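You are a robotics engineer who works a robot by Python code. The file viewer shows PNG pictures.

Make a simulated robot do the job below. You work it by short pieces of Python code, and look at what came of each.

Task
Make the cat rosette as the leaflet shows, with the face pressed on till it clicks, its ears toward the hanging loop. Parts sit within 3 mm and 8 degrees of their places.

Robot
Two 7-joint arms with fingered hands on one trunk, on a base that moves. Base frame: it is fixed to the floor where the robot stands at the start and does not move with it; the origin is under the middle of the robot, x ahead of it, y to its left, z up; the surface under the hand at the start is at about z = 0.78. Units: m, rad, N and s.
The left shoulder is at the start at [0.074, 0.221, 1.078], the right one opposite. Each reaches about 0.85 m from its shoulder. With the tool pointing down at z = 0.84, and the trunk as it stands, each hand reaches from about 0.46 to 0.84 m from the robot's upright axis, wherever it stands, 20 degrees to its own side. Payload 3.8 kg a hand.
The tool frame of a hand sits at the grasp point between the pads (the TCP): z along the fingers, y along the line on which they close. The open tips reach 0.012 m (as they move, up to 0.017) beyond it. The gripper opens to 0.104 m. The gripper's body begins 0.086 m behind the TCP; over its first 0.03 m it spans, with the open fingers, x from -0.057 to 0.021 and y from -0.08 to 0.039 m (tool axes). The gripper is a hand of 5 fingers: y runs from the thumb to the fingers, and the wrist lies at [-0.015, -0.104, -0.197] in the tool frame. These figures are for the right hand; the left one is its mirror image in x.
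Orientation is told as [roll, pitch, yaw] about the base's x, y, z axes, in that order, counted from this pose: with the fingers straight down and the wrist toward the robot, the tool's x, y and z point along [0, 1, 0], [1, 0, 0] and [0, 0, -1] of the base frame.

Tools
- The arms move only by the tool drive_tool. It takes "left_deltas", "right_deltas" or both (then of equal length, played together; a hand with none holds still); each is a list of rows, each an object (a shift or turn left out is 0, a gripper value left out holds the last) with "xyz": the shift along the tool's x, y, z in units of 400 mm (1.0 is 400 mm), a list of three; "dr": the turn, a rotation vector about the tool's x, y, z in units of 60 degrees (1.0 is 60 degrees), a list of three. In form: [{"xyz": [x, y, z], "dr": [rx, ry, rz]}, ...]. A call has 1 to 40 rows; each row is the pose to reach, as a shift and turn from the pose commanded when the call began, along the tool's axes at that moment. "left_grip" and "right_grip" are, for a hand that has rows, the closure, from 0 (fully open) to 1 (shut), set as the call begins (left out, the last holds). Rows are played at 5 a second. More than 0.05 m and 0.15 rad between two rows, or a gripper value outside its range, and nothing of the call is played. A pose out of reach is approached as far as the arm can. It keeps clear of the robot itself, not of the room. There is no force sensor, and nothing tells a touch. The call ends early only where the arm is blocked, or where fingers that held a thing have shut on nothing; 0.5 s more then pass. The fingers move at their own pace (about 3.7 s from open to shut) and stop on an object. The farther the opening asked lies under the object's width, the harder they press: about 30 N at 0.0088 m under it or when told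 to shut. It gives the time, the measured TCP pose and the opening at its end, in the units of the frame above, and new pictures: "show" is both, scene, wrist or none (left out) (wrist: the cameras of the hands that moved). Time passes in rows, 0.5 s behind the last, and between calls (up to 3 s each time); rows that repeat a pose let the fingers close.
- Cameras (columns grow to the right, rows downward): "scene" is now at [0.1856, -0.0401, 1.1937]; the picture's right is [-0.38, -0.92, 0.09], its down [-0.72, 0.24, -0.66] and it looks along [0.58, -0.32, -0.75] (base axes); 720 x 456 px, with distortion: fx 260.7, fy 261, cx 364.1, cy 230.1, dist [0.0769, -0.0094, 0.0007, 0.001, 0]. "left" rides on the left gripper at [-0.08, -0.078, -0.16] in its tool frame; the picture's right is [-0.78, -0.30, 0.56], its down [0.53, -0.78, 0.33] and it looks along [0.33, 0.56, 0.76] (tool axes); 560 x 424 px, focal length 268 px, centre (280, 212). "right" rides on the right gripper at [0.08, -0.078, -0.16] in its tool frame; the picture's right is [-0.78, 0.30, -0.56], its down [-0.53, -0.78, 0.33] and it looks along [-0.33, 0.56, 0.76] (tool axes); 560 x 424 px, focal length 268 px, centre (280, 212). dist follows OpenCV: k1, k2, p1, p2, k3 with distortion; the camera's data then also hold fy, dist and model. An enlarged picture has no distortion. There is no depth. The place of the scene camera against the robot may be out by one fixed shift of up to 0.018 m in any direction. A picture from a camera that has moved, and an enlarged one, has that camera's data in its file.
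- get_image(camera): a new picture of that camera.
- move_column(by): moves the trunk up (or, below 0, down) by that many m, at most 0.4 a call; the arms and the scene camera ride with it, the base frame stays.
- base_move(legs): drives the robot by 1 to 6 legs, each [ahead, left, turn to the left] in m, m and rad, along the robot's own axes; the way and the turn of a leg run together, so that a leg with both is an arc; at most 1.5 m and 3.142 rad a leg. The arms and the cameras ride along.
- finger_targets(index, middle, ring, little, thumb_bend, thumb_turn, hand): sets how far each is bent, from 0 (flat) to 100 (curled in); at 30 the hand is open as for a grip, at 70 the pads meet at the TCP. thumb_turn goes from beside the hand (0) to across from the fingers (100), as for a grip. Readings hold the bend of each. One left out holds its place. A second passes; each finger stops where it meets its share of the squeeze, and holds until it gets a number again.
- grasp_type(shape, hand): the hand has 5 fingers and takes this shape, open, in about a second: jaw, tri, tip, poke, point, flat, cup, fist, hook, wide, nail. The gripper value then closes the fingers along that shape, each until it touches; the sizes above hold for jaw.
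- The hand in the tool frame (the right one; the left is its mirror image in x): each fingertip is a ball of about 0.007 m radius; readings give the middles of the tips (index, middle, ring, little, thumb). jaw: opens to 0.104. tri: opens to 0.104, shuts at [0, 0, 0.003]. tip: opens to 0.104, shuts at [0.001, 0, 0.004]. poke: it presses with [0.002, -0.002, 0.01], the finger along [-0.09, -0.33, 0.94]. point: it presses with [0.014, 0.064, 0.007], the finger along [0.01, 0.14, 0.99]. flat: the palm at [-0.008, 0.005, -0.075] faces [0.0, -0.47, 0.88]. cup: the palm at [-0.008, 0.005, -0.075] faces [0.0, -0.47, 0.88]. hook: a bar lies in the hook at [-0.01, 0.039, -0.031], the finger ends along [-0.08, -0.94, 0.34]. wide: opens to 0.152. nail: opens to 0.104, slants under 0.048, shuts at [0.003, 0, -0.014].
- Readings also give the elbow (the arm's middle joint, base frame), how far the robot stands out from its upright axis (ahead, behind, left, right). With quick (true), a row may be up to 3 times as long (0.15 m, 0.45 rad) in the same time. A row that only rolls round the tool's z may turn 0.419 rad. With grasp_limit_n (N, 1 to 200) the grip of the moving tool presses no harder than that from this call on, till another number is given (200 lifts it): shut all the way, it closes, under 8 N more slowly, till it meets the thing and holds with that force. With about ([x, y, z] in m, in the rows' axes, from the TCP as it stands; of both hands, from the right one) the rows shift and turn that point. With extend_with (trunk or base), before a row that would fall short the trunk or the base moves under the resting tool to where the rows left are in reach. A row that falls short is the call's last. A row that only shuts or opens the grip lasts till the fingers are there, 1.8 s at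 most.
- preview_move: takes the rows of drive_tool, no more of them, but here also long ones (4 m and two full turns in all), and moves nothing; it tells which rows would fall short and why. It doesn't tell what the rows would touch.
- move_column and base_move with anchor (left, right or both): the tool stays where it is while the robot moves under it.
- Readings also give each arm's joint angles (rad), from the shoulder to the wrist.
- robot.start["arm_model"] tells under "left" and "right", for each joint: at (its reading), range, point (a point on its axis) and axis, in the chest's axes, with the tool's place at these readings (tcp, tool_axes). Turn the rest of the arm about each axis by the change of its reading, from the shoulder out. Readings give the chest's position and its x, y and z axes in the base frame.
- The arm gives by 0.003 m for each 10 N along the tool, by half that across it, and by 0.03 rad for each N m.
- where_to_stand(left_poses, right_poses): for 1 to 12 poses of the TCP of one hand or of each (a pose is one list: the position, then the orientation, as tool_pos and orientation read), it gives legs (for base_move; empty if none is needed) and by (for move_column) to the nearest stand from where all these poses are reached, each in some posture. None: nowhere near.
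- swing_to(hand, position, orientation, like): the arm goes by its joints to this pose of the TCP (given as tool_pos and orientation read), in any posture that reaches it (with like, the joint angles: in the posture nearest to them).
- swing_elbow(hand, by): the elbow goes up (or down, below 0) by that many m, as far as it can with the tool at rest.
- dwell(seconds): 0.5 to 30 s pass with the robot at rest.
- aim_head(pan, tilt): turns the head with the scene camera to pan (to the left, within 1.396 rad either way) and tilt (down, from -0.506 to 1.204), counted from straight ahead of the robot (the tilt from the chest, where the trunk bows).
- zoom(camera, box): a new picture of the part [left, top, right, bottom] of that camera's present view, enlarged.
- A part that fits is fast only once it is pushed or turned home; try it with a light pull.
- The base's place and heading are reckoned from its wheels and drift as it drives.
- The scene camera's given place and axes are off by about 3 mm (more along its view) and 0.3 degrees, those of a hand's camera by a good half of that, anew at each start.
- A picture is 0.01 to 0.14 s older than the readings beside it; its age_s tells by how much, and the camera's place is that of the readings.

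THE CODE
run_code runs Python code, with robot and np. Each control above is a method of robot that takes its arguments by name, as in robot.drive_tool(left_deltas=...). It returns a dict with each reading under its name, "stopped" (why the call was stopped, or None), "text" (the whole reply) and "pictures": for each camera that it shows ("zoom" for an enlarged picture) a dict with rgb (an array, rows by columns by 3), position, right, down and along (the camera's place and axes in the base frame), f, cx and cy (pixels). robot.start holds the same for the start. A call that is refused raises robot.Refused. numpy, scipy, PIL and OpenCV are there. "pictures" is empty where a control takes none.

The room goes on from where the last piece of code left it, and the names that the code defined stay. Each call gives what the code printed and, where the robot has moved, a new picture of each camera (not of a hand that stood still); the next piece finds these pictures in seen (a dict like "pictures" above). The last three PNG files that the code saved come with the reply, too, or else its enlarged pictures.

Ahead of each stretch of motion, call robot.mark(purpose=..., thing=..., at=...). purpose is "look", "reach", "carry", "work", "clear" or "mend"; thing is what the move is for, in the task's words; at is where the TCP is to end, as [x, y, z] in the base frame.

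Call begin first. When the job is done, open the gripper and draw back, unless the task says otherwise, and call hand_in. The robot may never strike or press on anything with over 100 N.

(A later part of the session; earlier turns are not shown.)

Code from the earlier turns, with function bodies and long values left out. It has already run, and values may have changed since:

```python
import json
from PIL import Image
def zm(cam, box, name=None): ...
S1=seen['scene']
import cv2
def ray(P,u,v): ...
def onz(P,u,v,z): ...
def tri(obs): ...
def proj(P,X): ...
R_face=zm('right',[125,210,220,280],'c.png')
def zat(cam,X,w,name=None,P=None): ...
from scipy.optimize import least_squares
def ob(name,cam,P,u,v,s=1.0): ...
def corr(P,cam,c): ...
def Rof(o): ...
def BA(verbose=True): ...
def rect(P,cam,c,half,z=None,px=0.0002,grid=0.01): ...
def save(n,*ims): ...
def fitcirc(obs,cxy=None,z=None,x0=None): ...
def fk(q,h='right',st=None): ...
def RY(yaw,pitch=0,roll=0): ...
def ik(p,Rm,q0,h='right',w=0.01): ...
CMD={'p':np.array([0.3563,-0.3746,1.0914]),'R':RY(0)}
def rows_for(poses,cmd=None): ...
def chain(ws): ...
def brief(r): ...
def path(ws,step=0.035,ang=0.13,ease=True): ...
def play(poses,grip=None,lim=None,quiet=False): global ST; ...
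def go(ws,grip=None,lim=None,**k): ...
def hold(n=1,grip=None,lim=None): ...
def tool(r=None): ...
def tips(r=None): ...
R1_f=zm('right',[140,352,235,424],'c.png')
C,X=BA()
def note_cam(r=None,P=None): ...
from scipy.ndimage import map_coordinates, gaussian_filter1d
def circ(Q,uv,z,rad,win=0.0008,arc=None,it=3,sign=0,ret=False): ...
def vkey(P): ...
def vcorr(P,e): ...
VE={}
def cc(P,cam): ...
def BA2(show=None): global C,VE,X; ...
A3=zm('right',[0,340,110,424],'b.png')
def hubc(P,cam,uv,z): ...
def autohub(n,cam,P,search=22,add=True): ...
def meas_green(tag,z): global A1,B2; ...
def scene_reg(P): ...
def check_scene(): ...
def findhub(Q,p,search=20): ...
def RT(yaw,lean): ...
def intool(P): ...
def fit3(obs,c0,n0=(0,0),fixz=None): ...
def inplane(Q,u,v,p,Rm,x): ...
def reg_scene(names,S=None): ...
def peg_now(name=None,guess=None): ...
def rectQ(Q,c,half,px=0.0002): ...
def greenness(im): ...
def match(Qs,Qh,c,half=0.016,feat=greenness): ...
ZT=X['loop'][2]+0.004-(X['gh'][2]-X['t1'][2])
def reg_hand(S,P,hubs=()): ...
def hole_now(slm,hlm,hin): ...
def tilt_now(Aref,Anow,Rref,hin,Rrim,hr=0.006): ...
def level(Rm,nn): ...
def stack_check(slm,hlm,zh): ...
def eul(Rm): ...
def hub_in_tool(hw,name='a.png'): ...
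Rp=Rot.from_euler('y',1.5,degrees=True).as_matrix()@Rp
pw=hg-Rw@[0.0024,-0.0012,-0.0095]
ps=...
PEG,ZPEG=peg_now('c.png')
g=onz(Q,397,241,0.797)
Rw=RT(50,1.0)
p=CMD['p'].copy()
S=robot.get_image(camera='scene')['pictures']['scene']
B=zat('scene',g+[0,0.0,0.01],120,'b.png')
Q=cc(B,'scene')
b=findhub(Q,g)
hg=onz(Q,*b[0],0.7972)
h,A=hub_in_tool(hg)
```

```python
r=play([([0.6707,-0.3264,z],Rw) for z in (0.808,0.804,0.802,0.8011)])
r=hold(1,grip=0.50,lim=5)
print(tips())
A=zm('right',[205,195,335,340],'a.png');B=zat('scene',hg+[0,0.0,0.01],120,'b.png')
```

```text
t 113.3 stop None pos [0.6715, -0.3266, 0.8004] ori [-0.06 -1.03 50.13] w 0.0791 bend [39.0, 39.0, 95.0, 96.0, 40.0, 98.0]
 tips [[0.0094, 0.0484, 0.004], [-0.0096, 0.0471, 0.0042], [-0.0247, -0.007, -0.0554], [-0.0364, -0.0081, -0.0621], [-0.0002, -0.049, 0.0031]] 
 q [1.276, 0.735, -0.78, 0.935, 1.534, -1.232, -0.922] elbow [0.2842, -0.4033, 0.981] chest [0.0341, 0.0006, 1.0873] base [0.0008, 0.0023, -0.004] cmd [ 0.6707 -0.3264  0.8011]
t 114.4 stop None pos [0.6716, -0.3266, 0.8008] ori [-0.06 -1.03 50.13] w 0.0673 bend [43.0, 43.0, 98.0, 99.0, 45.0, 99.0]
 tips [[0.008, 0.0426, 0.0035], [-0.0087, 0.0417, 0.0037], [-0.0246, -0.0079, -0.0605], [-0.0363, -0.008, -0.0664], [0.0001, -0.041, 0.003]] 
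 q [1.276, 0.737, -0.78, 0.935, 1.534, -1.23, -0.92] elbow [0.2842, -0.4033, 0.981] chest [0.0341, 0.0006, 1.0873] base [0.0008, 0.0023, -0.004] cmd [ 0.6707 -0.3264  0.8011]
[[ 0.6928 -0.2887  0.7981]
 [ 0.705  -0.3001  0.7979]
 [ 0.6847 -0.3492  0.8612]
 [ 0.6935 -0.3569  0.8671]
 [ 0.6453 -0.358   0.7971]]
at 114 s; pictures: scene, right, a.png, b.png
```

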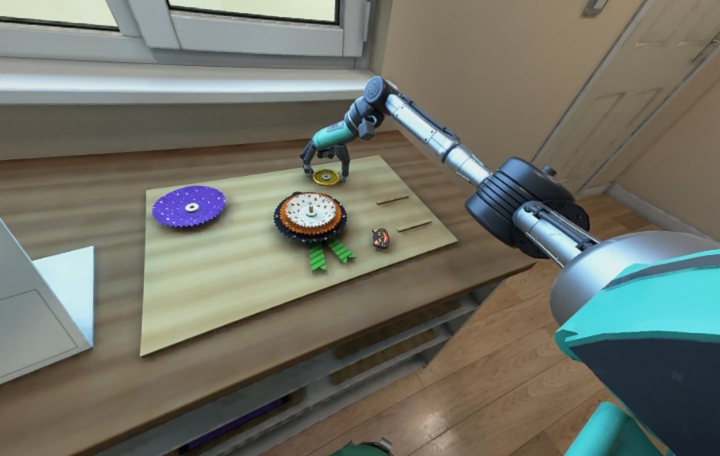

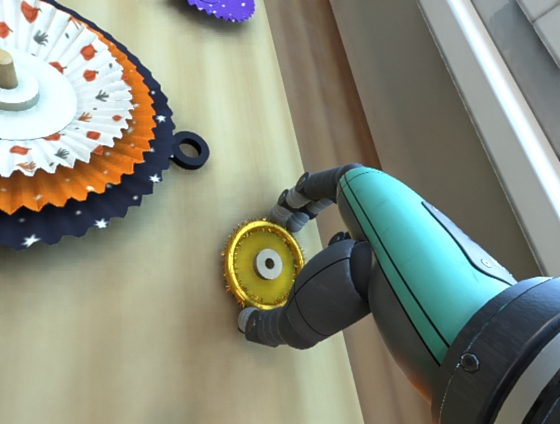

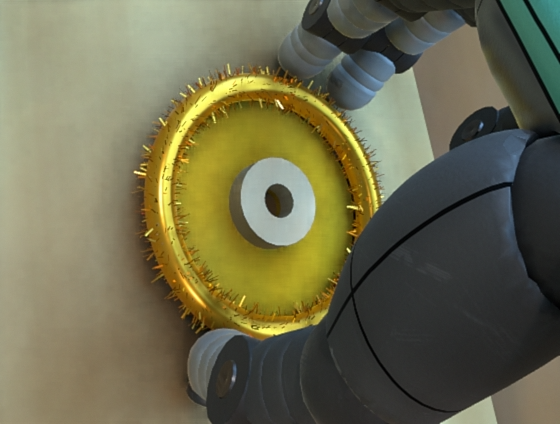

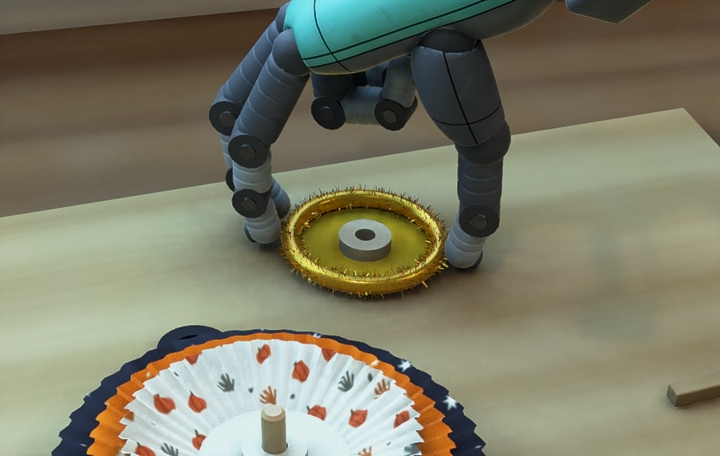

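```python
A_ref=A
def peg_now(name=None):
    Z=zm('scene',[270,175,390,258],name);Q=cc(Z,'scene');zt=X['pegtop'][2]
    f=Z['rgb'].astype(np.float32)+1;sat=np.clip(f[...,2]/f[...,0],0,1.05)*240
    Q2=dict(Q);Q2['rgb']=np.repeat(sat[...,None],3,2)
    uv=proj(Q,X['pegtop'])[0];best=None
    for du in(-2,0,2):
        for dv in(-2,0,2):
            a=circ(Q2,uv+[du,dv],zt,0.0028,sign=-1,win=0.0006,arc=(45,265))
            sc=a[2]+abs(a[1]-2.8)+(72-a[3])*0.01
            if best is None or sc<best[0]: best=(sc,a)
    a=best[1];p=onz(Q,*a[0],zt);print('peg',p,a);return p,Z
robot.mark(purpose="carry",thing="gold disc",at=[0.5428,-0.224,0.842])
p=CMD['p'].copy()
r=play([(p+[0,0,d],Rw) for d in(0.005,0.012,0.020,0.030)])
A=zm('right',[205,195,335,340],'a.png');B=zat('scene',hg+[0,0.0,0.03],120,'b.png')
def faceness(im):
    f=im.astype(np.float32);return (f[...,0]-f.mean())/f.std()
# fixed landmarks for the scene camera from now on: spare fan's hub and the two battens
ZREF=ZPEG;QREF=cc(ZREF,'scene')
LM=[onz(QREF,626,153,0.795),X['nose'].copy()]
def reg_scene2(S=None,lms=(0,1)):
    S=S or robot.get_image(camera='scene')['pictures']['scene'];O=[]
    Q=corr(zat('scene',X['purple'],120,None,S),'scene',C);a=findhub(Q,X['purple'],search=10);O.append((Q,X['purple'],a[0]))
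    for i in lms:
        Q=corr(zat('scene',LM[i],120,None,S),'scene',C);uv,sc=match(QREF,Q,LM[i],half=0.018,feat=faceness)
        if sc>0.85: O.append((Q,LM[i],uv))
    s=least_squares(lambda e:np.concatenate([(proj(vcorr(Q,e),p)[0]-uv)/0.4 for Q,p,uv in O]+[e/np.array([0.002]*3+[0.0008]*3)]),np.zeros(6),x_scale=0.001)
    VE[vkey(S)]=s.x;print('scene reg',len(O),s.x,s.fun[:-6].round(1));return S
reg_scene2();PEG,ZPEG=peg_now()
save('c.png',cv2.resize(ZPEG['rgb'][150:240,210:300],None,fx=8,fy=8,interpolation=cv2.INTER_CUBIC))
```

```text
t 115.7 stop None pos [0.6722, -0.3258, 0.8303] ori [-0.06 -1.03 50.13] w 0.0673 bend [43.0, 43.0, 100.0, 100.0, 45.0, 99.0]
 tips [[0.008, 0.0426, 0.0035], [-0.0087, 0.0417, 0.0037], [-0.0256, -0.0061, -0.0629], [-0.0373, -0.0059, -0.0687], [0.0001, -0.041, 0.003]] 
 q [1.318, 0.744, -0.773, 0.958, 1.522, -1.278, -0.88] elbow [0.2885, -0.4048, 0.9934] chest [0.034, 0.0006, 1.0873] base [0.0008, 0.0023, -0.004] cmd [ 0.6707 -0.3264  0.8311]
scene reg 3 [ 0.0004 -0.0002 -0.0002 -0.0001 -0.0001  0.0001] [-0.  -0.1 -0.1  0.1  0.2 -0. ]
peg [ 0.5422 -0.2233  0.8403] (array([253.1711, 168.5586]), np.float64(2.66), 0.03, 69)
at 116 s; pictures: scene, right, a.png, b.png, c.png
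```

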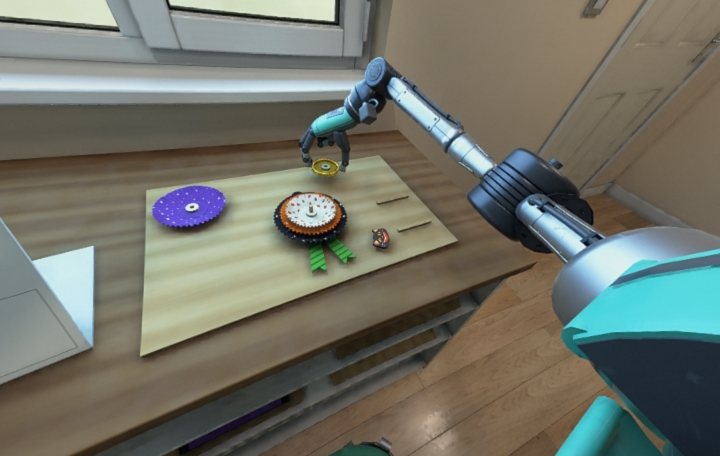

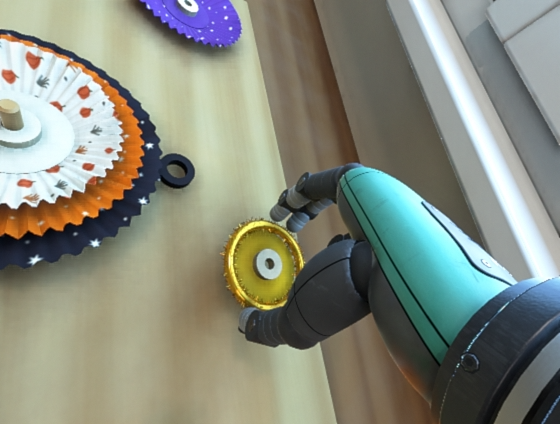

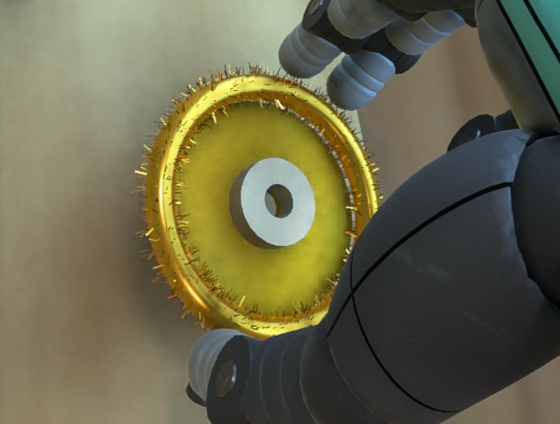

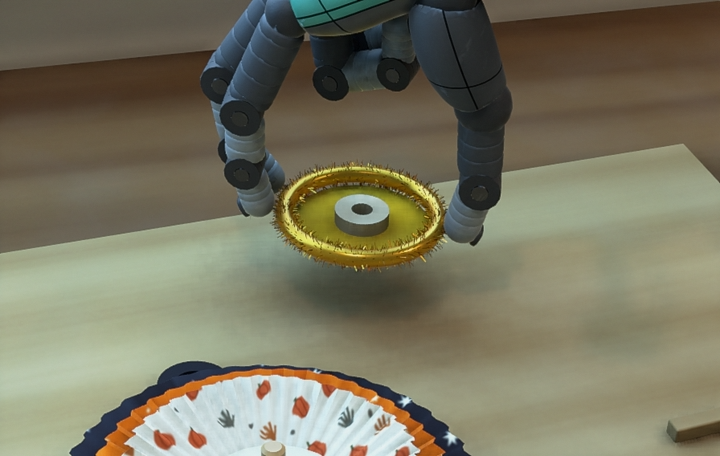

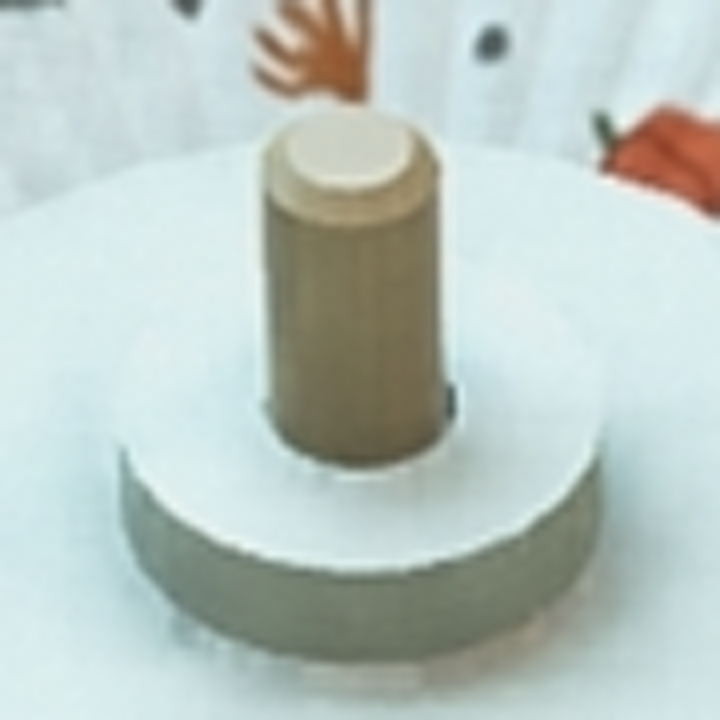

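```python
PEG=onz(cc(ZPEG,'scene'),253.2,168.2,X['pegtop'][2])
hin=onz(intool(A),278.5,201,0.0036);print(hin)
Rp=RT(76,1.0)
pp=PEG+[0,0,0.0115]-Rp@hin
ps=path([(CMD['p']+[-0.02,0.015,0.028],RT(55,1)),(pp+[0.016,-0.012,0.014],RT(74,1)),(pp+[0,0,0.007],Rp)],step=0.024)
r=play(ps+[(pp+[0,0,0.004],Rp),(pp+[0,0,0.002],Rp),(pp+[0,0,0.0008],Rp),(pp,Rp)])
def hole_now2(hlm,hin):
    S=reg_scene2();P=robot.get_image(camera='right')['pictures']['right'];reg_hand(S,P,hlm)
    p,Rm=tool();g=p+Rm@hin
    Qa=cc(zat('right',g,94,None,P),'right');Qb=cc(zat('scene',g,120,None,S),'scene')
    a=findhub(Qa,g);b=findhub(Qb,g,search=12)
    h,e=tri([(Qa,*a[0]),(Qb,*b[0])]);print('hole',h,'miss',np.round(e,4),a[1:],b[1:],'in tool',Rm.T@(h-p),'minus cmd',h-CMD['p'],'\n OFFSET from peg',h-PEG)
    return h
TAILS=[np.array([0.421,-0.242,ZT]),np.array([0.427,-0.184,ZT])]
h=hole_now2([],hin)
A=zm('right',[205,195,335,340],'a.png');B=zat('scene',PEG,120,'b.png')
```

```text
[ 0.0003 -0.0003  0.0036]
t 118.4 stop None pos [0.5425, -0.2225, 0.8553] ori [ 0.11 -1.03 75.97] w 0.0672 bend [43.0, 43.0, 100.0, 100.0, 45.0, 99.0]
 tips [[0.008, 0.0426, 0.0035], [-0.0087, 0.0417, 0.0037], [-0.0256, -0.0061, -0.0629], [-0.0373, -0.0059, -0.0687], [0.0001, -0.041, 0.003]] 
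 q [1.138, 0.967, -0.77, 1.618, 1.716, -1.365, -0.853] elbow [0.2272, -0.4504, 0.984] chest [0.0339, 0.0005, 1.0877] base [0.0008, 0.0023, -0.004] cmd [ 0.5427 -0.2233  0.8554]
scene reg 3 [ 0.0004 -0.0002 -0.0002 -0.     -0.0001  0.    ] [ 0.  -0.1 -0.3  0.1  0.3  0. ]
tail match 0.97 [13.6106 21.1879]
tail match 0.99 [ 9.6582 19.1132]
hand reg 2 [ 0.001   0.001  -0.0002 -0.0019  0.0017  0.0008] [-0.5 -0.3  0.4 -0. ]
hole [ 0.5419 -0.2219  0.8522] miss [0.0002 0.0002] (np.float64(4.26), 0.03, 72) (np.float64(4.22), 0.061, 72) in tool [0.0007 0.0003 0.0032] minus cmd [-0.0008  0.0013 -0.0033] 
 OFFSET from peg [-0.0005  0.0014  0.0118]
at 118 s; pictures: scene, right, a.png, b.png
```

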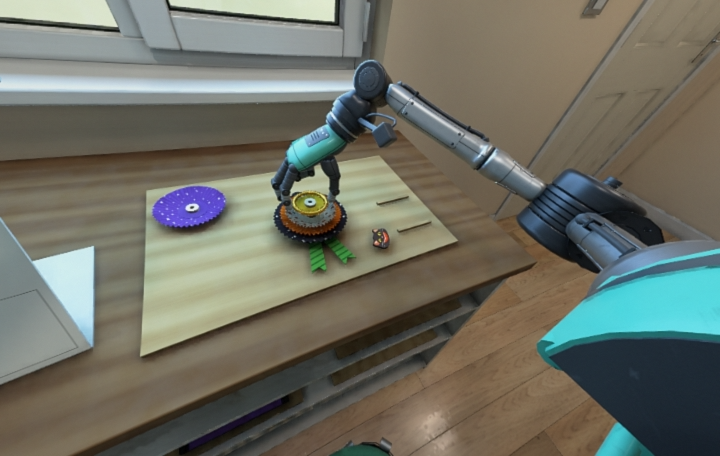

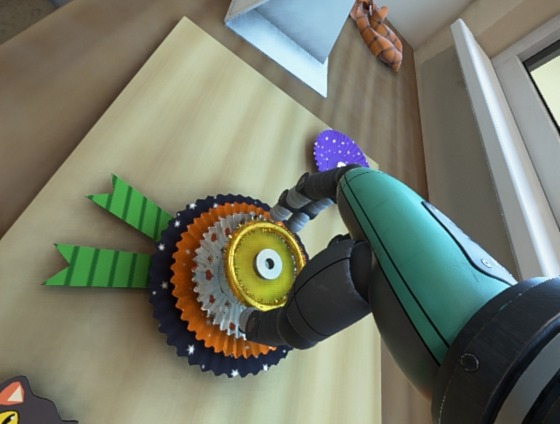

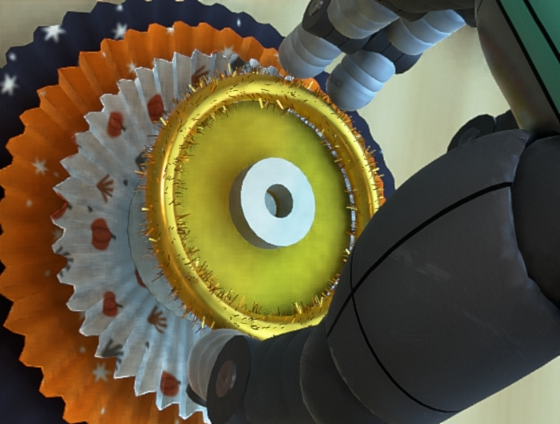

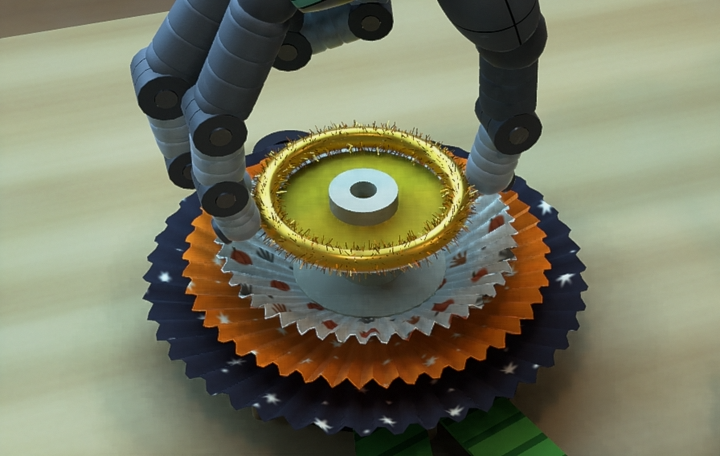

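```python
p=CMD['p']+[0.0003,-0.0009,0]
r=play([(p+[0,0,-d],Rp) for d in (0.001,0.0025,0.0045,0.007,0.009)])
A=zm('right',[205,195,335,340],'a.png');B=zat('scene',PEG,120,'b.png')
```

```text
t 119.6 stop None pos [0.5418, -0.2238, 0.8465] ori [ 0.11 -1.03 75.97] w 0.0672 bend [43.0, 43.0, 100.0, 100.0, 45.0, 99.0]
 tips [[0.008, 0.0426, 0.0035], [-0.0087, 0.0417, 0.0037], [-0.0256, -0.0061, -0.0629], [-0.0373, -0.0059, -0.0687], [0.0001, -0.041, 0.003]] 
 q [1.117, 0.969, -0.771, 1.616, 1.71, -1.349, -0.867] elbow [0.228, -0.4522, 0.9774] chest [0.0339, 0.0005, 1.0877] base [0.0008, 0.0023, -0.004] cmd [ 0.543  -0.2242  0.8464]
at 120 s; pictures: scene, right, a.png, b.png
```

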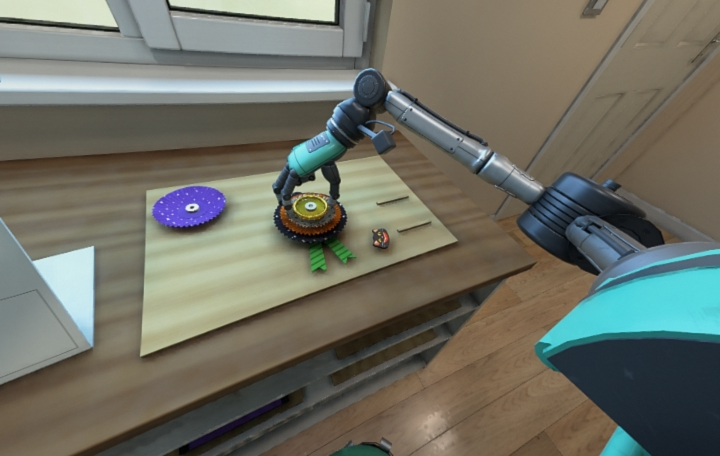

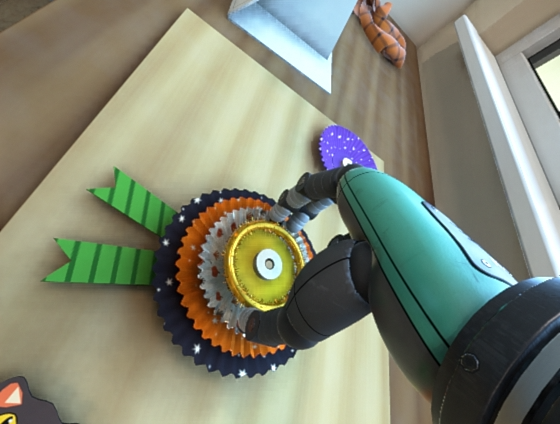

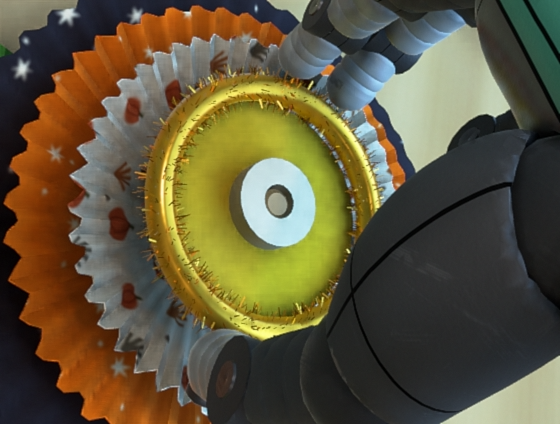

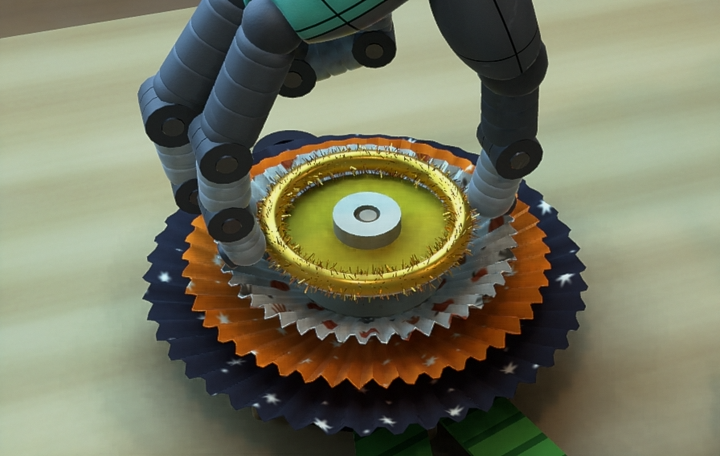

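```python
p=CMD['p'].copy()
r=play([(p+[0,0.0002,-0.002],Rp),(p+[0,0.0002,-0.003],Rp)],quiet=True)
robot.mark(purpose="clear",thing="gold disc",at=[0.543,-0.224,0.87])
r=hold(1,grip=0.26)
A=zm('right',[205,195,335,340],'a.png');B=zat('scene',PEG,120,'b.png')
```

```text
t 122.0 stop None pos [0.5415, -0.2244, 0.8428] ori [ 0.11 -1.03 75.97] w 0.078 bend [40.0, 40.0, 98.0, 100.0, 40.0, 99.0]
 tips [[0.0086, 0.0453, 0.0034], [-0.009, 0.0474, 0.0048], [-0.0253, -0.0064, -0.0604], [-0.0382, -0.0058, -0.0674], [0.0, -0.0475, 0.0026]] 
 q [1.114, 0.965, -0.773, 1.611, 1.709, -1.346, -0.873] elbow [0.231, -0.4498, 0.9796] chest [0.0339, 0.0006, 1.0877] base [0.0008, 0.0023, -0.004] cmd [ 0.543  -0.224   0.8434]
at 122 s; pictures: scene, right, a.png, b.png
```

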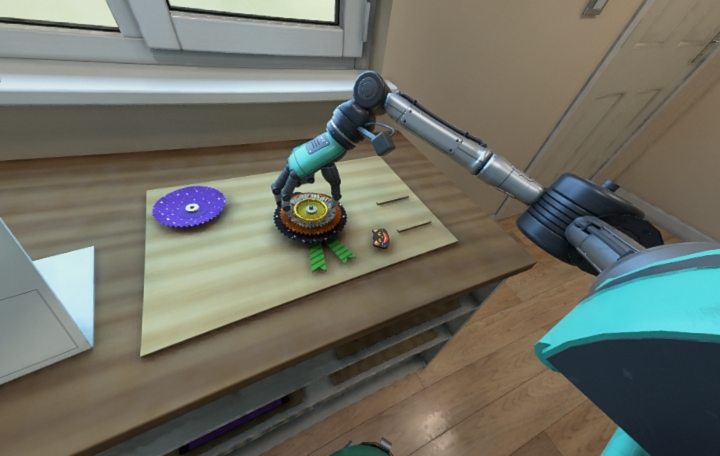

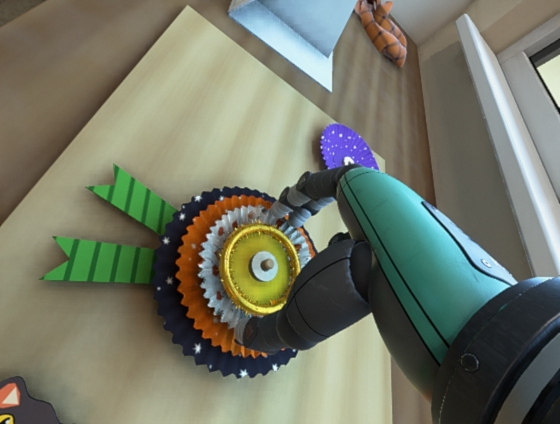

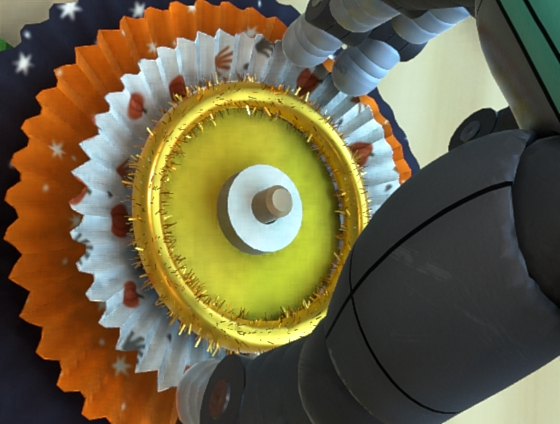

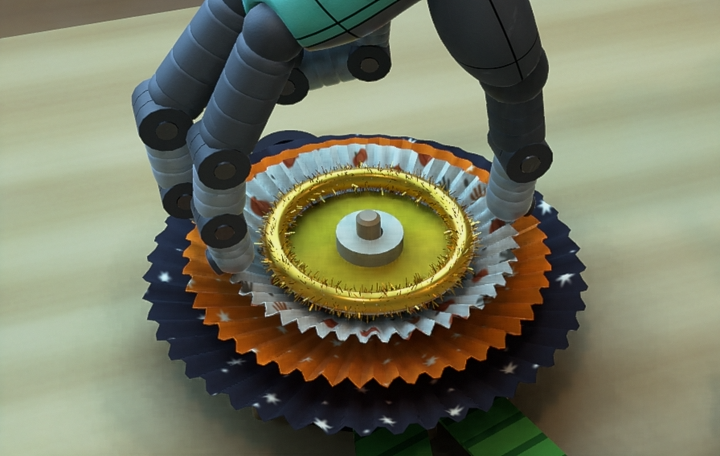

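```python
import os,glob
fs=sorted(os.listdir('.'));print(len(fs),fs[:40])
S=reg_scene2();P=robot.get_image(camera='right')['pictures']['right'];reg_hand(S,P,[])
g=np.array([0.5425,-0.2238,0.8332]);o=[]
for Q in (cc(zat('right',g,94,None,P),'right'),cc(zat('scene',g,120,None,S),'scene')):
    Q['rgb']=np.repeat(Q['rgb'][...,2:],3,2)
    a=circ(Q,proj(Q,g)[0],g[2],0.011,sign=-1,win=0.0012);o.append((Q,*a[0]));print(a[1:])
print('gold hub top',tri(o))
save('a.png',rect(A3,'right',X['nose'],0.035,px=0.00014),rect(R1_f,'right',X['nose'],0.035,px=0.00014))
```

```text
11 ['.link', '.mark', '.new', '.shown', 'a.png', 'b.png', 'c.png', 'now.json', 'pics', 'printed.txt', 'z0.png']
scene reg 3 [ 0.0004 -0.0002 -0.0001 -0.     -0.0001  0.0001] [ 0.  -0.1 -0.3  0.1  0.3 -0. ]
tail match 0.98 [ 0.1667 11.8574]
tail match 0.99 [-0.6754 10.3904]
hand reg 2 [ 0.0006  0.0002 -0.0002 -0.0004  0.0011  0.0006] [-0.2 -0.1  0.3 -0.1]
(np.float64(11.04), 0.057, 72)
(np.float64(11.01), 0.06, 72)
gold hub top (array([ 0.5417, -0.2236,  0.8336]), [0.0001659814593585257, 0.00016598145935837772])
at 122 s; pictures: a.png
```

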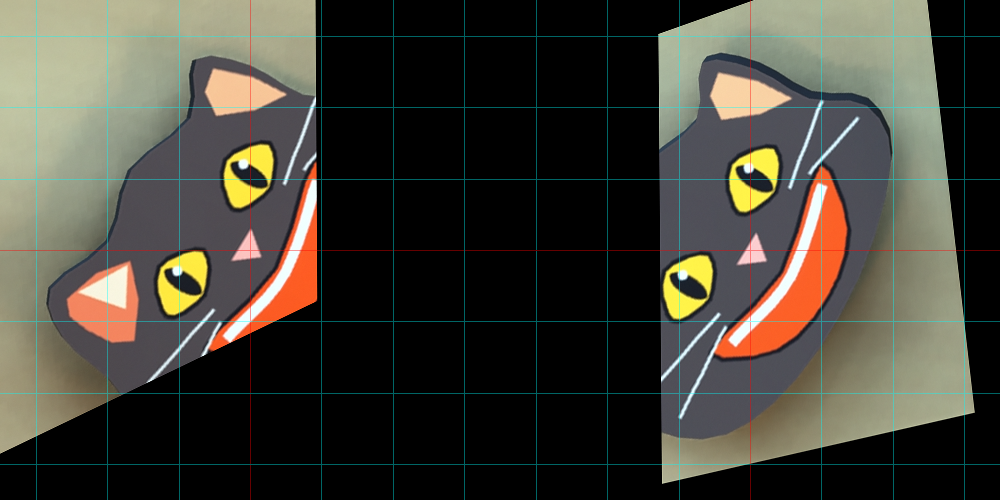

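```python
fs=sorted(os.listdir('pics'));print(len(fs),fs[:30])
def rectR(Q,c,yaw,half,px):
    n=int(round(2*half/px));a=(np.arange(n)-n/2)*px;l,u=np.meshgrid(-a,-a)
    cy,sy=np.cos(np.radians(yaw)),np.sin(np.radians(yaw))
    pts=np.stack([c[0]+u*cy-l*sy,c[1]+u*sy+l*cy,np.full_like(u,c[2])],-1)
    uv=proj(Q,pts.reshape(-1,3)).reshape(n,n,2).astype(np.float32)
    return cv2.remap(Q['rgb'],uv[...,0],uv[...,1],cv2.INTER_CUBIC)
def grid(im,px,g=0.005):
    ov=im.copy();n=im.shape[0]
    for k in range(-20,21):
        p=int(round(n/2+k*g/px));col=(255,0,0) if k==0 else (0,255,255)
        cv2.line(ov,(p,0),(p,n),col,1);cv2.line(ov,(0,p),(n,p),col,1)
    return cv2.addWeighted(im,0.65,ov,0.35,0)
a=X['eye2']-X['eye1'];FY=np.degrees(np.arctan2(a[1],a[0]))+90;print(FY,X['nose'],X['eye1'],X['eye2'])
T=rectR(cc(R_face,'right'),X['nose'],FY,0.035,0.0001)
save('a.png',grid(T,0.0001))
```

```text
1106 ['000_left.json', '000_left.png', '000_right.json', '000_right.png', '000_scene.json', '000_scene.png', '001_left.json', '001_left.png', '001_right.json', '001_right.png', '001_scene.json', '001_scene.png', '002_zoom.json', '002_zoom.png', '003_scene.json', '003_scene.png', '004_left.json', '004_left.png', '004_right.json', '004_right.png', '004_scene.json', '004_scene.png', '005_zoom.json', '005_zoom.png', '006_zoom.json', '006_zoom.png', '007_zoom.json', '007_zoom.png', '009_left.json', '009_left.png']
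58.119926342170736 [ 0.435  -0.3304  0.8   ] [ 0.4303 -0.3213  0.8   ] [ 0.4453 -0.3306  0.8   ]
at 122 s; pictures: a.png
```

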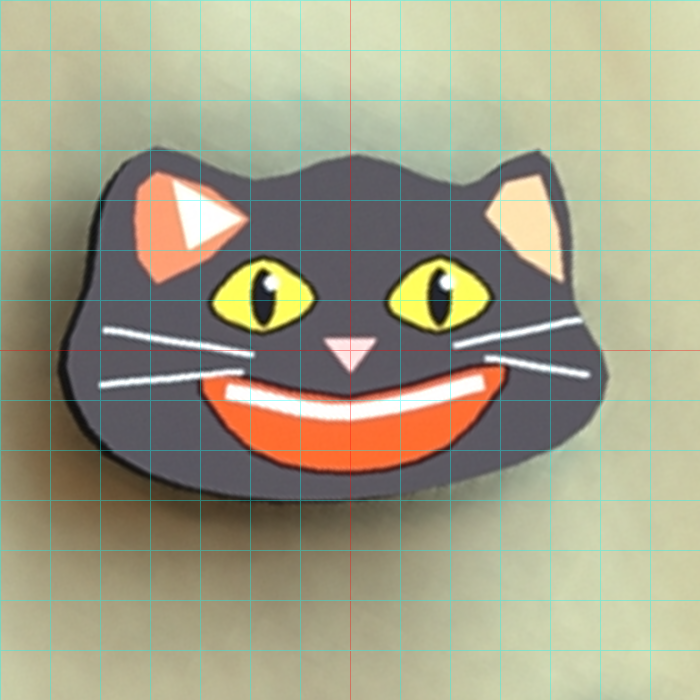

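```python
zs=[f for f in fs if f.endswith('zoom.png')][:12];print(zs)
ims=[np.array(Image.open('pics/'+f).convert('RGB')) for f in zs]
print([i.shape for i in ims])
LT=ims[6]
im=cv2.resize(LT[195:355,295:455],None,fx=6,fy=6,interpolation=cv2.INTER_CUBIC)
save('a.png',np.clip(255*(im/170.)**0.7,0,255).astype(np.uint8))
im=cv2.resize(ims[8][170:390,230:450],None,fx=4,fy=4,interpolation=cv2.INTER_CUBIC)
save('b.png',np.clip(255*(im/170.)**0.7,0,255).astype(np.uint8))
```

```text
['002_zoom.png', '005_zoom.png', '006_zoom.png', '007_zoom.png', '010_zoom.png', '011_zoom.png', '012_zoom.png', '013_zoom.png', '014_zoom.png', '015_zoom.png', '016_zoom.png', '017_zoom.png']
[(456, 720, 3), (456, 720, 3), (456, 720, 3), (424, 560, 3), (456, 720, 3), (456, 720, 3), (456, 720, 3), (456, 720, 3), (456, 720, 3), (456, 720, 3), (424, 560, 3), (424, 560, 3)]
at 122 s; pictures: a.png, b.png
```

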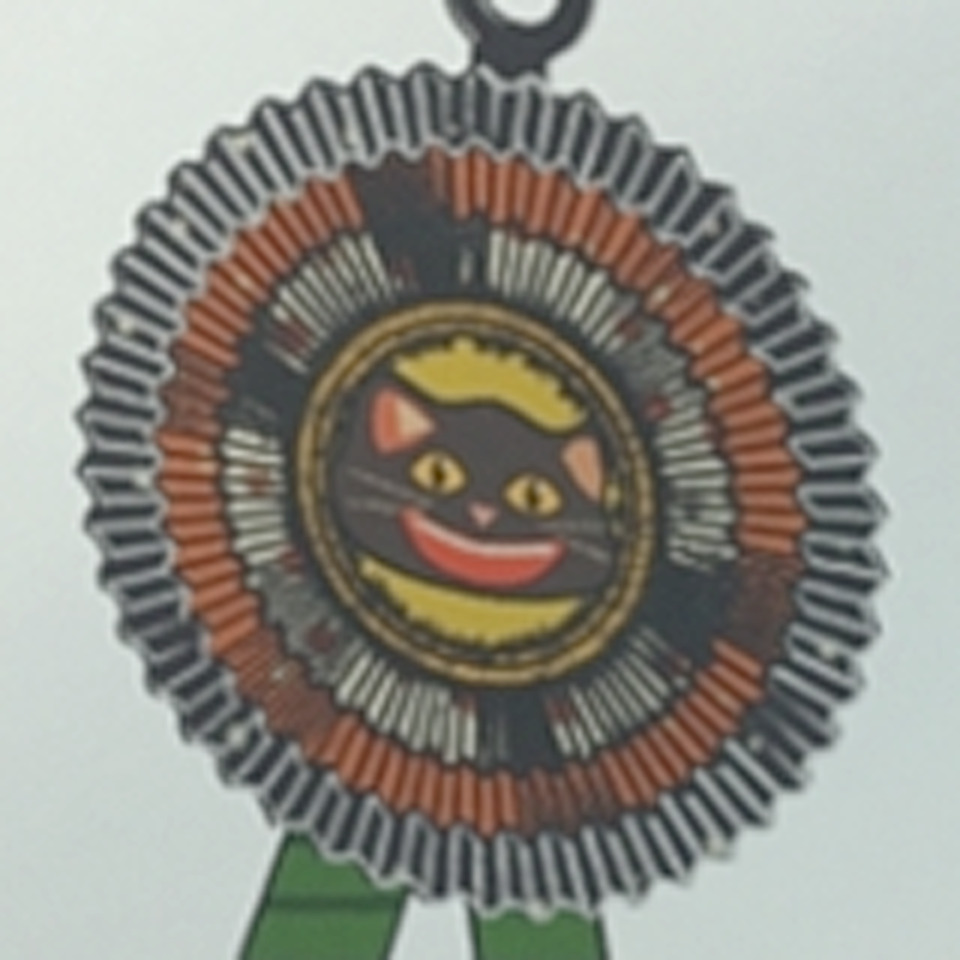

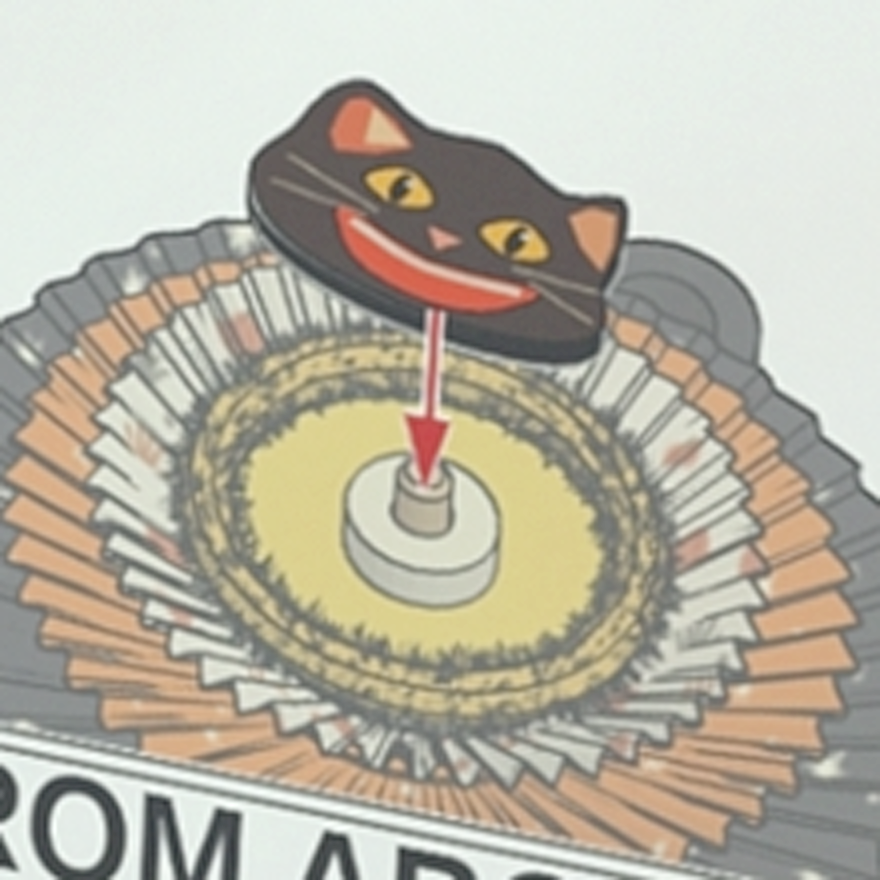

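```python
J=json.load(open('pics/012_zoom.json'));print(J)
PL={k:(np.array(v) if isinstance(v,list) else v) for k,v in J.items()};PL['rgb']=LT
# leaflet plane from its edges in the scene picture
def ln(P,a,b): return np.cross(ray(P,*a)[1],ray(P,*b)[1])
tl,tr,bl,br=(205,93.5),(416,107.5),(213.5,239),(389,286)
dx=np.cross(ln(S1,tl,tr),ln(S1,bl,br));dy=np.cross(ln(S1,tl,bl),ln(S1,tr,br));dx/=np.linalg.norm(dx);dy/=np.linalg.norm(dy)
dx*=-np.sign(dx[1]);dy*=np.sign(dy[2]);print(dx,dy,dx@dy);dy-=dx*(dx@dy)
o,d=ray(PL,295+478/6,195+494/6);c=o+0.55*d
n=600;sc=0.00005;a=(np.arange(n)-n/2)*sc;uu,vv=np.meshgrid(a,-a)
uv=proj(PL,(c+uu[...,None]*dx+vv[...,None]*dy).reshape(-1,3)).reshape(n,n,2).astype(np.float32)
im=cv2.remap(LT,uv[...,0],uv[...,1],cv2.INTER_CUBIC);f=im.astype(float)
save('a.png',np.clip(255*(im/170.)**0.7,0,255).astype(np.uint8))
yel=f[...,0]+f[...,1]-2*f[...,2]
th=np.linspace(0,2*np.pi,90,endpoint=False);rr=np.arange(120,280,0.5)
pr_=map_coordinates(yel,[300+np.outer(np.sin(th),rr),300+np.outer(np.cos(th),rr)],order=1)
print([(r_,round(v)) for r_,v in zip(rr[::8],pr_.mean(0)[::8])])
```

```text
{'position': [0.1932, 0.0357, 1.2019], 'right': [0.3346, -0.9392, -0.0768], 'down': [-0.6678, -0.1788, -0.7226], 'along': [0.6649, 0.2931, -0.687], 'f': 1705.7, 'cx': 548.7, 'cy': 163.8, 'age_s': 0.09}
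[-0.0252 -0.9997 -0.0002] [ 0.5029 -0.0077  0.8643] -0.005095212984894247
[(np.float64(120.0), 53), (np.float64(124.0), 61), (np.float64(128.0), 67), (np.float64(132.0), 71), (np.float64(136.0), 74), (np.float64(140.0), 75), (np.float64(144.0), 74), (np.float64(148.0), 71), (np.float64(152.0), 65), (np.float64(156.0), 55), (np.float64(160.0), 44), (np.float64(164.0), 32), (np.float64(168.0), 23), (np.float64(172.0), 18), (np.float64(176.0), 17), (np.float64(180.0), 19), (np.float64(184.0), 24), (np.float64(188.0), 30), (np.float64(192.0), 36), (np.float64(196.0), 41), (np.float64(200.0), 43), (np.float64(204.0), 40), (np.float64(208.0), 33), (np.float64(212.0), 24), (np.float64(216.0), 14), (np.float64(220.0), 7), (np.float64(224.0), 2), (np.float64(228.0), 1), (np.float64(232.0), 1), (np.float64(236.0), 3), (np.float64(240.0), 5), (np.float64(244.0), 6), (np.float64(248.0), 7), (np.float64(252.0), 8), (np.float64(256.0), 8), (np.float64(260.0), 9), (np.float64(264.0), 9), (np.float64(268.0), 9), (np.float64(272.0), 9), (np.float64(276.0), 9)]
at 122 s; pictures: a.png
```

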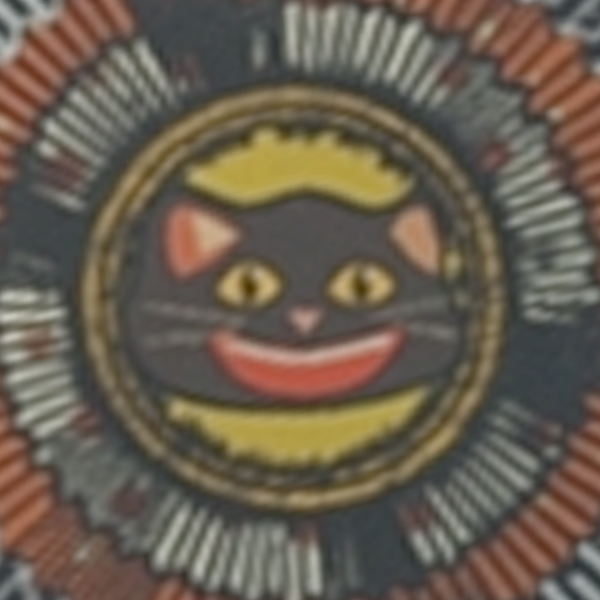

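```python
fu=np.array([np.cos(np.radians(FY)),np.sin(np.radians(FY)),0]);fr=np.array([fu[1],-fu[0],0])
SOCK=np.array([-0.0014,0.0030])
gf=X['nose']+0.00075*fr+0.0012*fu
Rf=RT(FY,1.0)
r=play([(CMD['p']+[0,0,0.008],Rp),(CMD['p']+[0,0,0.02],Rp)],quiet=True)
robot.mark(purpose="reach",thing="cat face",at=[float(gf[0]),float(gf[1]),0.8016])
ps=path([([0.525,-0.242,0.872],RT(73,1)),([gf[0]+0.006,gf[1]+0.006,0.85],RT(FY+1,1)),([gf[0],gf[1],0.825],Rf)],step=0.03)
r=play(ps+[([gf[0],gf[1],z],Rf) for z in (0.819,0.816)],grip=0.54)
A=zm('right',[205,205,335,325],'a.png');B=zat('scene',gf+[0,0,0.01],120,'b.png')
FT=rectR(cc(R_face,'right'),X['nose'],FY,0.03,0.0002)
FM=np.zeros((300,300),np.uint8);cv2.fillPoly(FM,[np.array([(35,75),(250,75),(265,160),(225,200),(150,216),(70,205),(25,170)])],255)
def ffeat(im):
    f=cv2.GaussianBlur(im.astype(np.float32),(0,0),1.2);return f[...,0]
def face_pose(Q,c,yaw,mask=None):
    """nose point and ear direction of the level face at height c[2]"""
    c=np.array(c,float);M=FM if mask is None else mask
    big=ffeat(rectR(Q,c,yaw,0.036,0.0002));m=cv2.matchTemplate(big,ffeat(FT),cv2.TM_CCOEFF_NORMED,mask=(M>0).astype(np.float32));m[~np.isfinite(m)]=0
    i,j=np.unravel_index(m.argmax(),m.shape);u=np.array([np.cos(np.radians(yaw)),np.sin(np.radians(yaw)),0]);rt=np.array([u[1],-u[0],0])
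    c=c-(i-30)*0.0002*u+(j-30)*0.0002*rt
    t=ffeat(FT)[M>0][::3];t=(t-t.mean())/t.std()
    def f(x):
        v=ffeat(rectR(Q,c+[x[0]/1000,x[1]/1000,0],yaw+x[2],0.03,0.0002))[M>0][::3];return (v-v.mean())/v.std()-t
    x=np.zeros(3)
    for _ in range(8):
        r0=f(x);Jm=np.stack([(f(x+e)-f(x-e))/2/np.linalg.norm(e) for e in np.diag([0.1,0.1,0.4])],1);w=1/np.sqrt(1+(r0/0.5)**2)
        x-=np.linalg.lstsq(Jm*w[:,None],r0*w,rcond=None)[0]
    return c+[x[0]/1000,x[1]/1000,0],yaw+x[2],float(np.median(np.abs(f(x))))
Q=cc(A,'right');c,y,e=face_pose(Q,X['nose'],FY);p,Rm=tool();print(c,y,e,'nose in tool',onz(intool(A),*proj(Q,c)[0],(p[2]+CMD['p'][2])/2-0.8))
reg_scene2(lms=(0,));PEG,ZPEG=peg_now('c.png')
```

```text
t 124.8 stop None pos [0.4378, -0.3317, 0.8151] ori [-0.06 -1.32 58.04] w 0.0479 bend [52.0, 52.0, 95.0, 96.0, 51.0, 100.0]
 tips [[0.0086, 0.031, 0.0039], [-0.0092, 0.0314, 0.0037], [-0.0246, -0.0078, -0.0547], [-0.0374, -0.0077, -0.0606], [0.0002, -0.0318, 0.0034]] 
 q [0.696, 1.684, -0.735, 1.995, 2.098, -0.812, -0.934] elbow [0.0897, -0.5105, 1.1009] chest [0.0337, 0.0006, 1.0877] base [0.0008, 0.0023, -0.004] cmd [ 0.4363 -0.3297  0.816 ]
[ 0.4358 -0.3297  0.8   ] 58.07288135872795 0.04719775915145874 nose in tool [ 0.0012 -0.0017  0.0155]
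scene reg 1 [-0.     -0.0001 -0.      0.     -0.      0.    ] [-0. -0.]
peg [ 0.5426 -0.2234  0.8403] (array([253.1327, 169.5565]), np.float64(2.74), 0.047, 71)
at 125 s; pictures: scene, right, a.png, b.png, c.png
```

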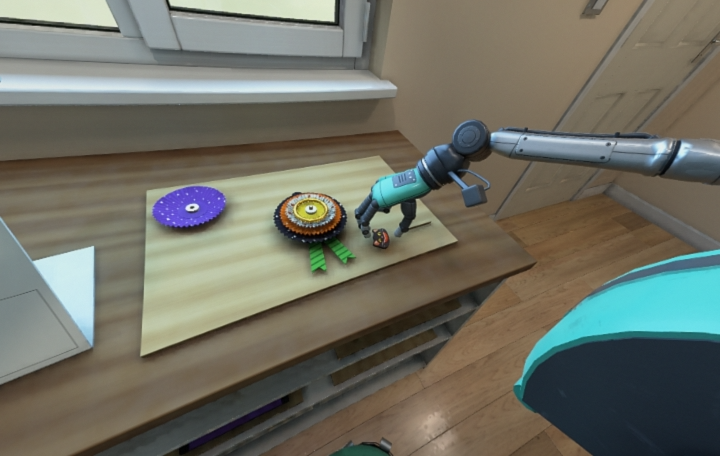

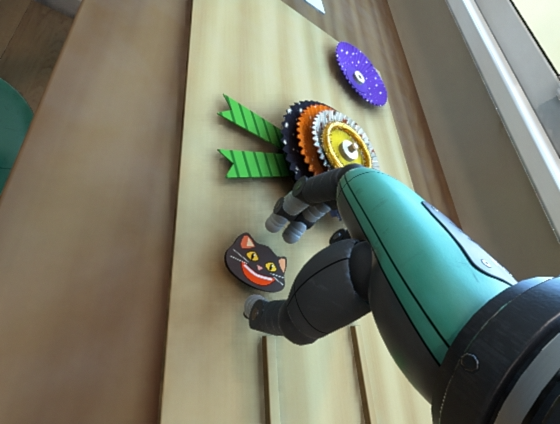

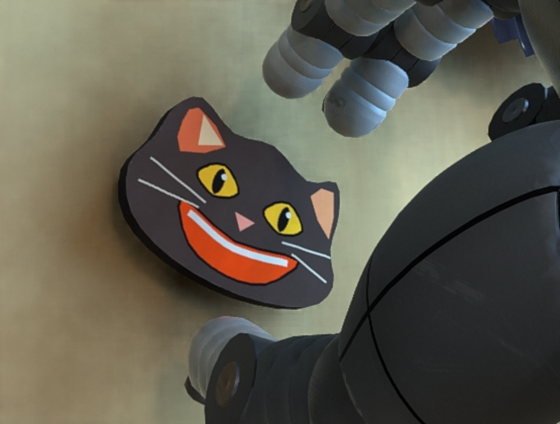

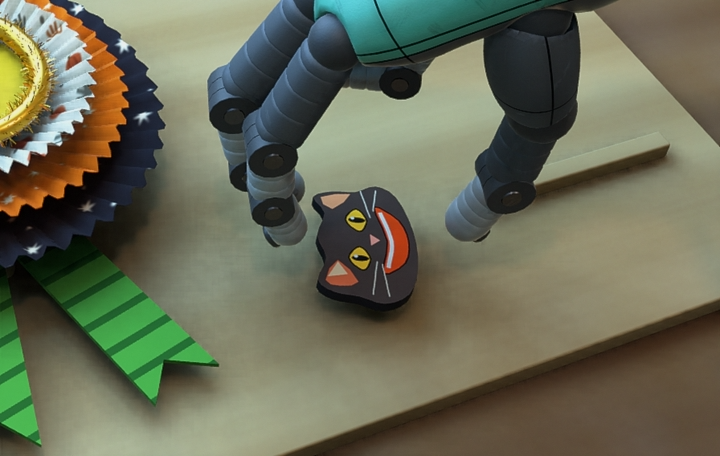

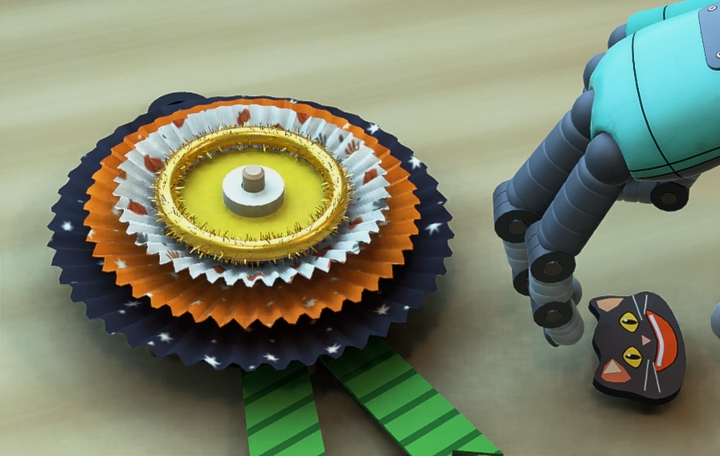

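```python
p=CMD['p']+[0.0002,-0.0005,0]
r=play([([p[0],p[1],z],Rf) for z in (0.810,0.805,0.8026,0.8016)])
r=hold(1,grip=0.85,lim=7)
print(tips())
A=zm('right',[205,205,335,325],'a.png');B=zat('scene',gf+[0,0,0.01],120,'b.png')
print(face_pose(cc(A,'right'),X['nose'],FY),face_pose(cc(B,'scene'),X['nose'],FY))
```

```text
t 125.8 stop None pos [0.4382, -0.3308, 0.802] ori [-0.06 -1.2  58.04] w 0.0479 bend [52.0, 52.0, 95.0, 96.0, 51.0, 100.0]
 tips [[0.0086, 0.031, 0.0039], [-0.0092, 0.0314, 0.0037], [-0.0246, -0.0078, -0.0547], [-0.0374, -0.0077, -0.0606], [0.0002, -0.0318, 0.0034]] 
 q [0.681, 1.667, -0.75, 1.984, 2.084, -0.791, -0.948] elbow [0.0875, -0.5147, 1.0965] chest [0.0338, 0.0005, 1.0877] base [0.0008, 0.0023, -0.004] cmd [ 0.4365 -0.3302  0.8016]
t 127.1 stop None pos [0.4384, -0.3308, 0.8017] ori [-0.06 -1.2  58.04] w 0.0293 bend [60.0, 60.0, 99.0, 100.0, 58.0, 100.0]
 tips [[0.008, 0.021, 0.0046], [-0.0092, 0.0199, 0.0034], [-0.0242, -0.0083, -0.0614], [-0.0353, -0.0083, -0.0657], [-0.0001, -0.0219, 0.0029]] 
 q [0.679, 1.665, -0.75, 1.984, 2.082, -0.789, -0.948] elbow [0.0894, -0.5159, 1.0931] chest [0.0338, 0.0006, 1.0877] base [0.0008, 0.0023, -0.004] cmd [ 0.4365 -0.3302  0.8016]
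[[ 0.4428 -0.3087  0.7975]
 [ 0.4568 -0.3187  0.7987]
 [ 0.4538 -0.3517  0.8629]
 [ 0.4632 -0.3577  0.8672]
 [ 0.4269 -0.3494  0.7983]]
(array([ 0.4362, -0.331 ,  0.8   ]), np.float64(58.713567178969406), 0.0809893012046814) (array([ 0.4358, -0.3318,  0.8   ]), np.float64(58.54755595452232), 0.0634603500366211)
at 127 s; pictures: scene, right, a.png, b.png
```

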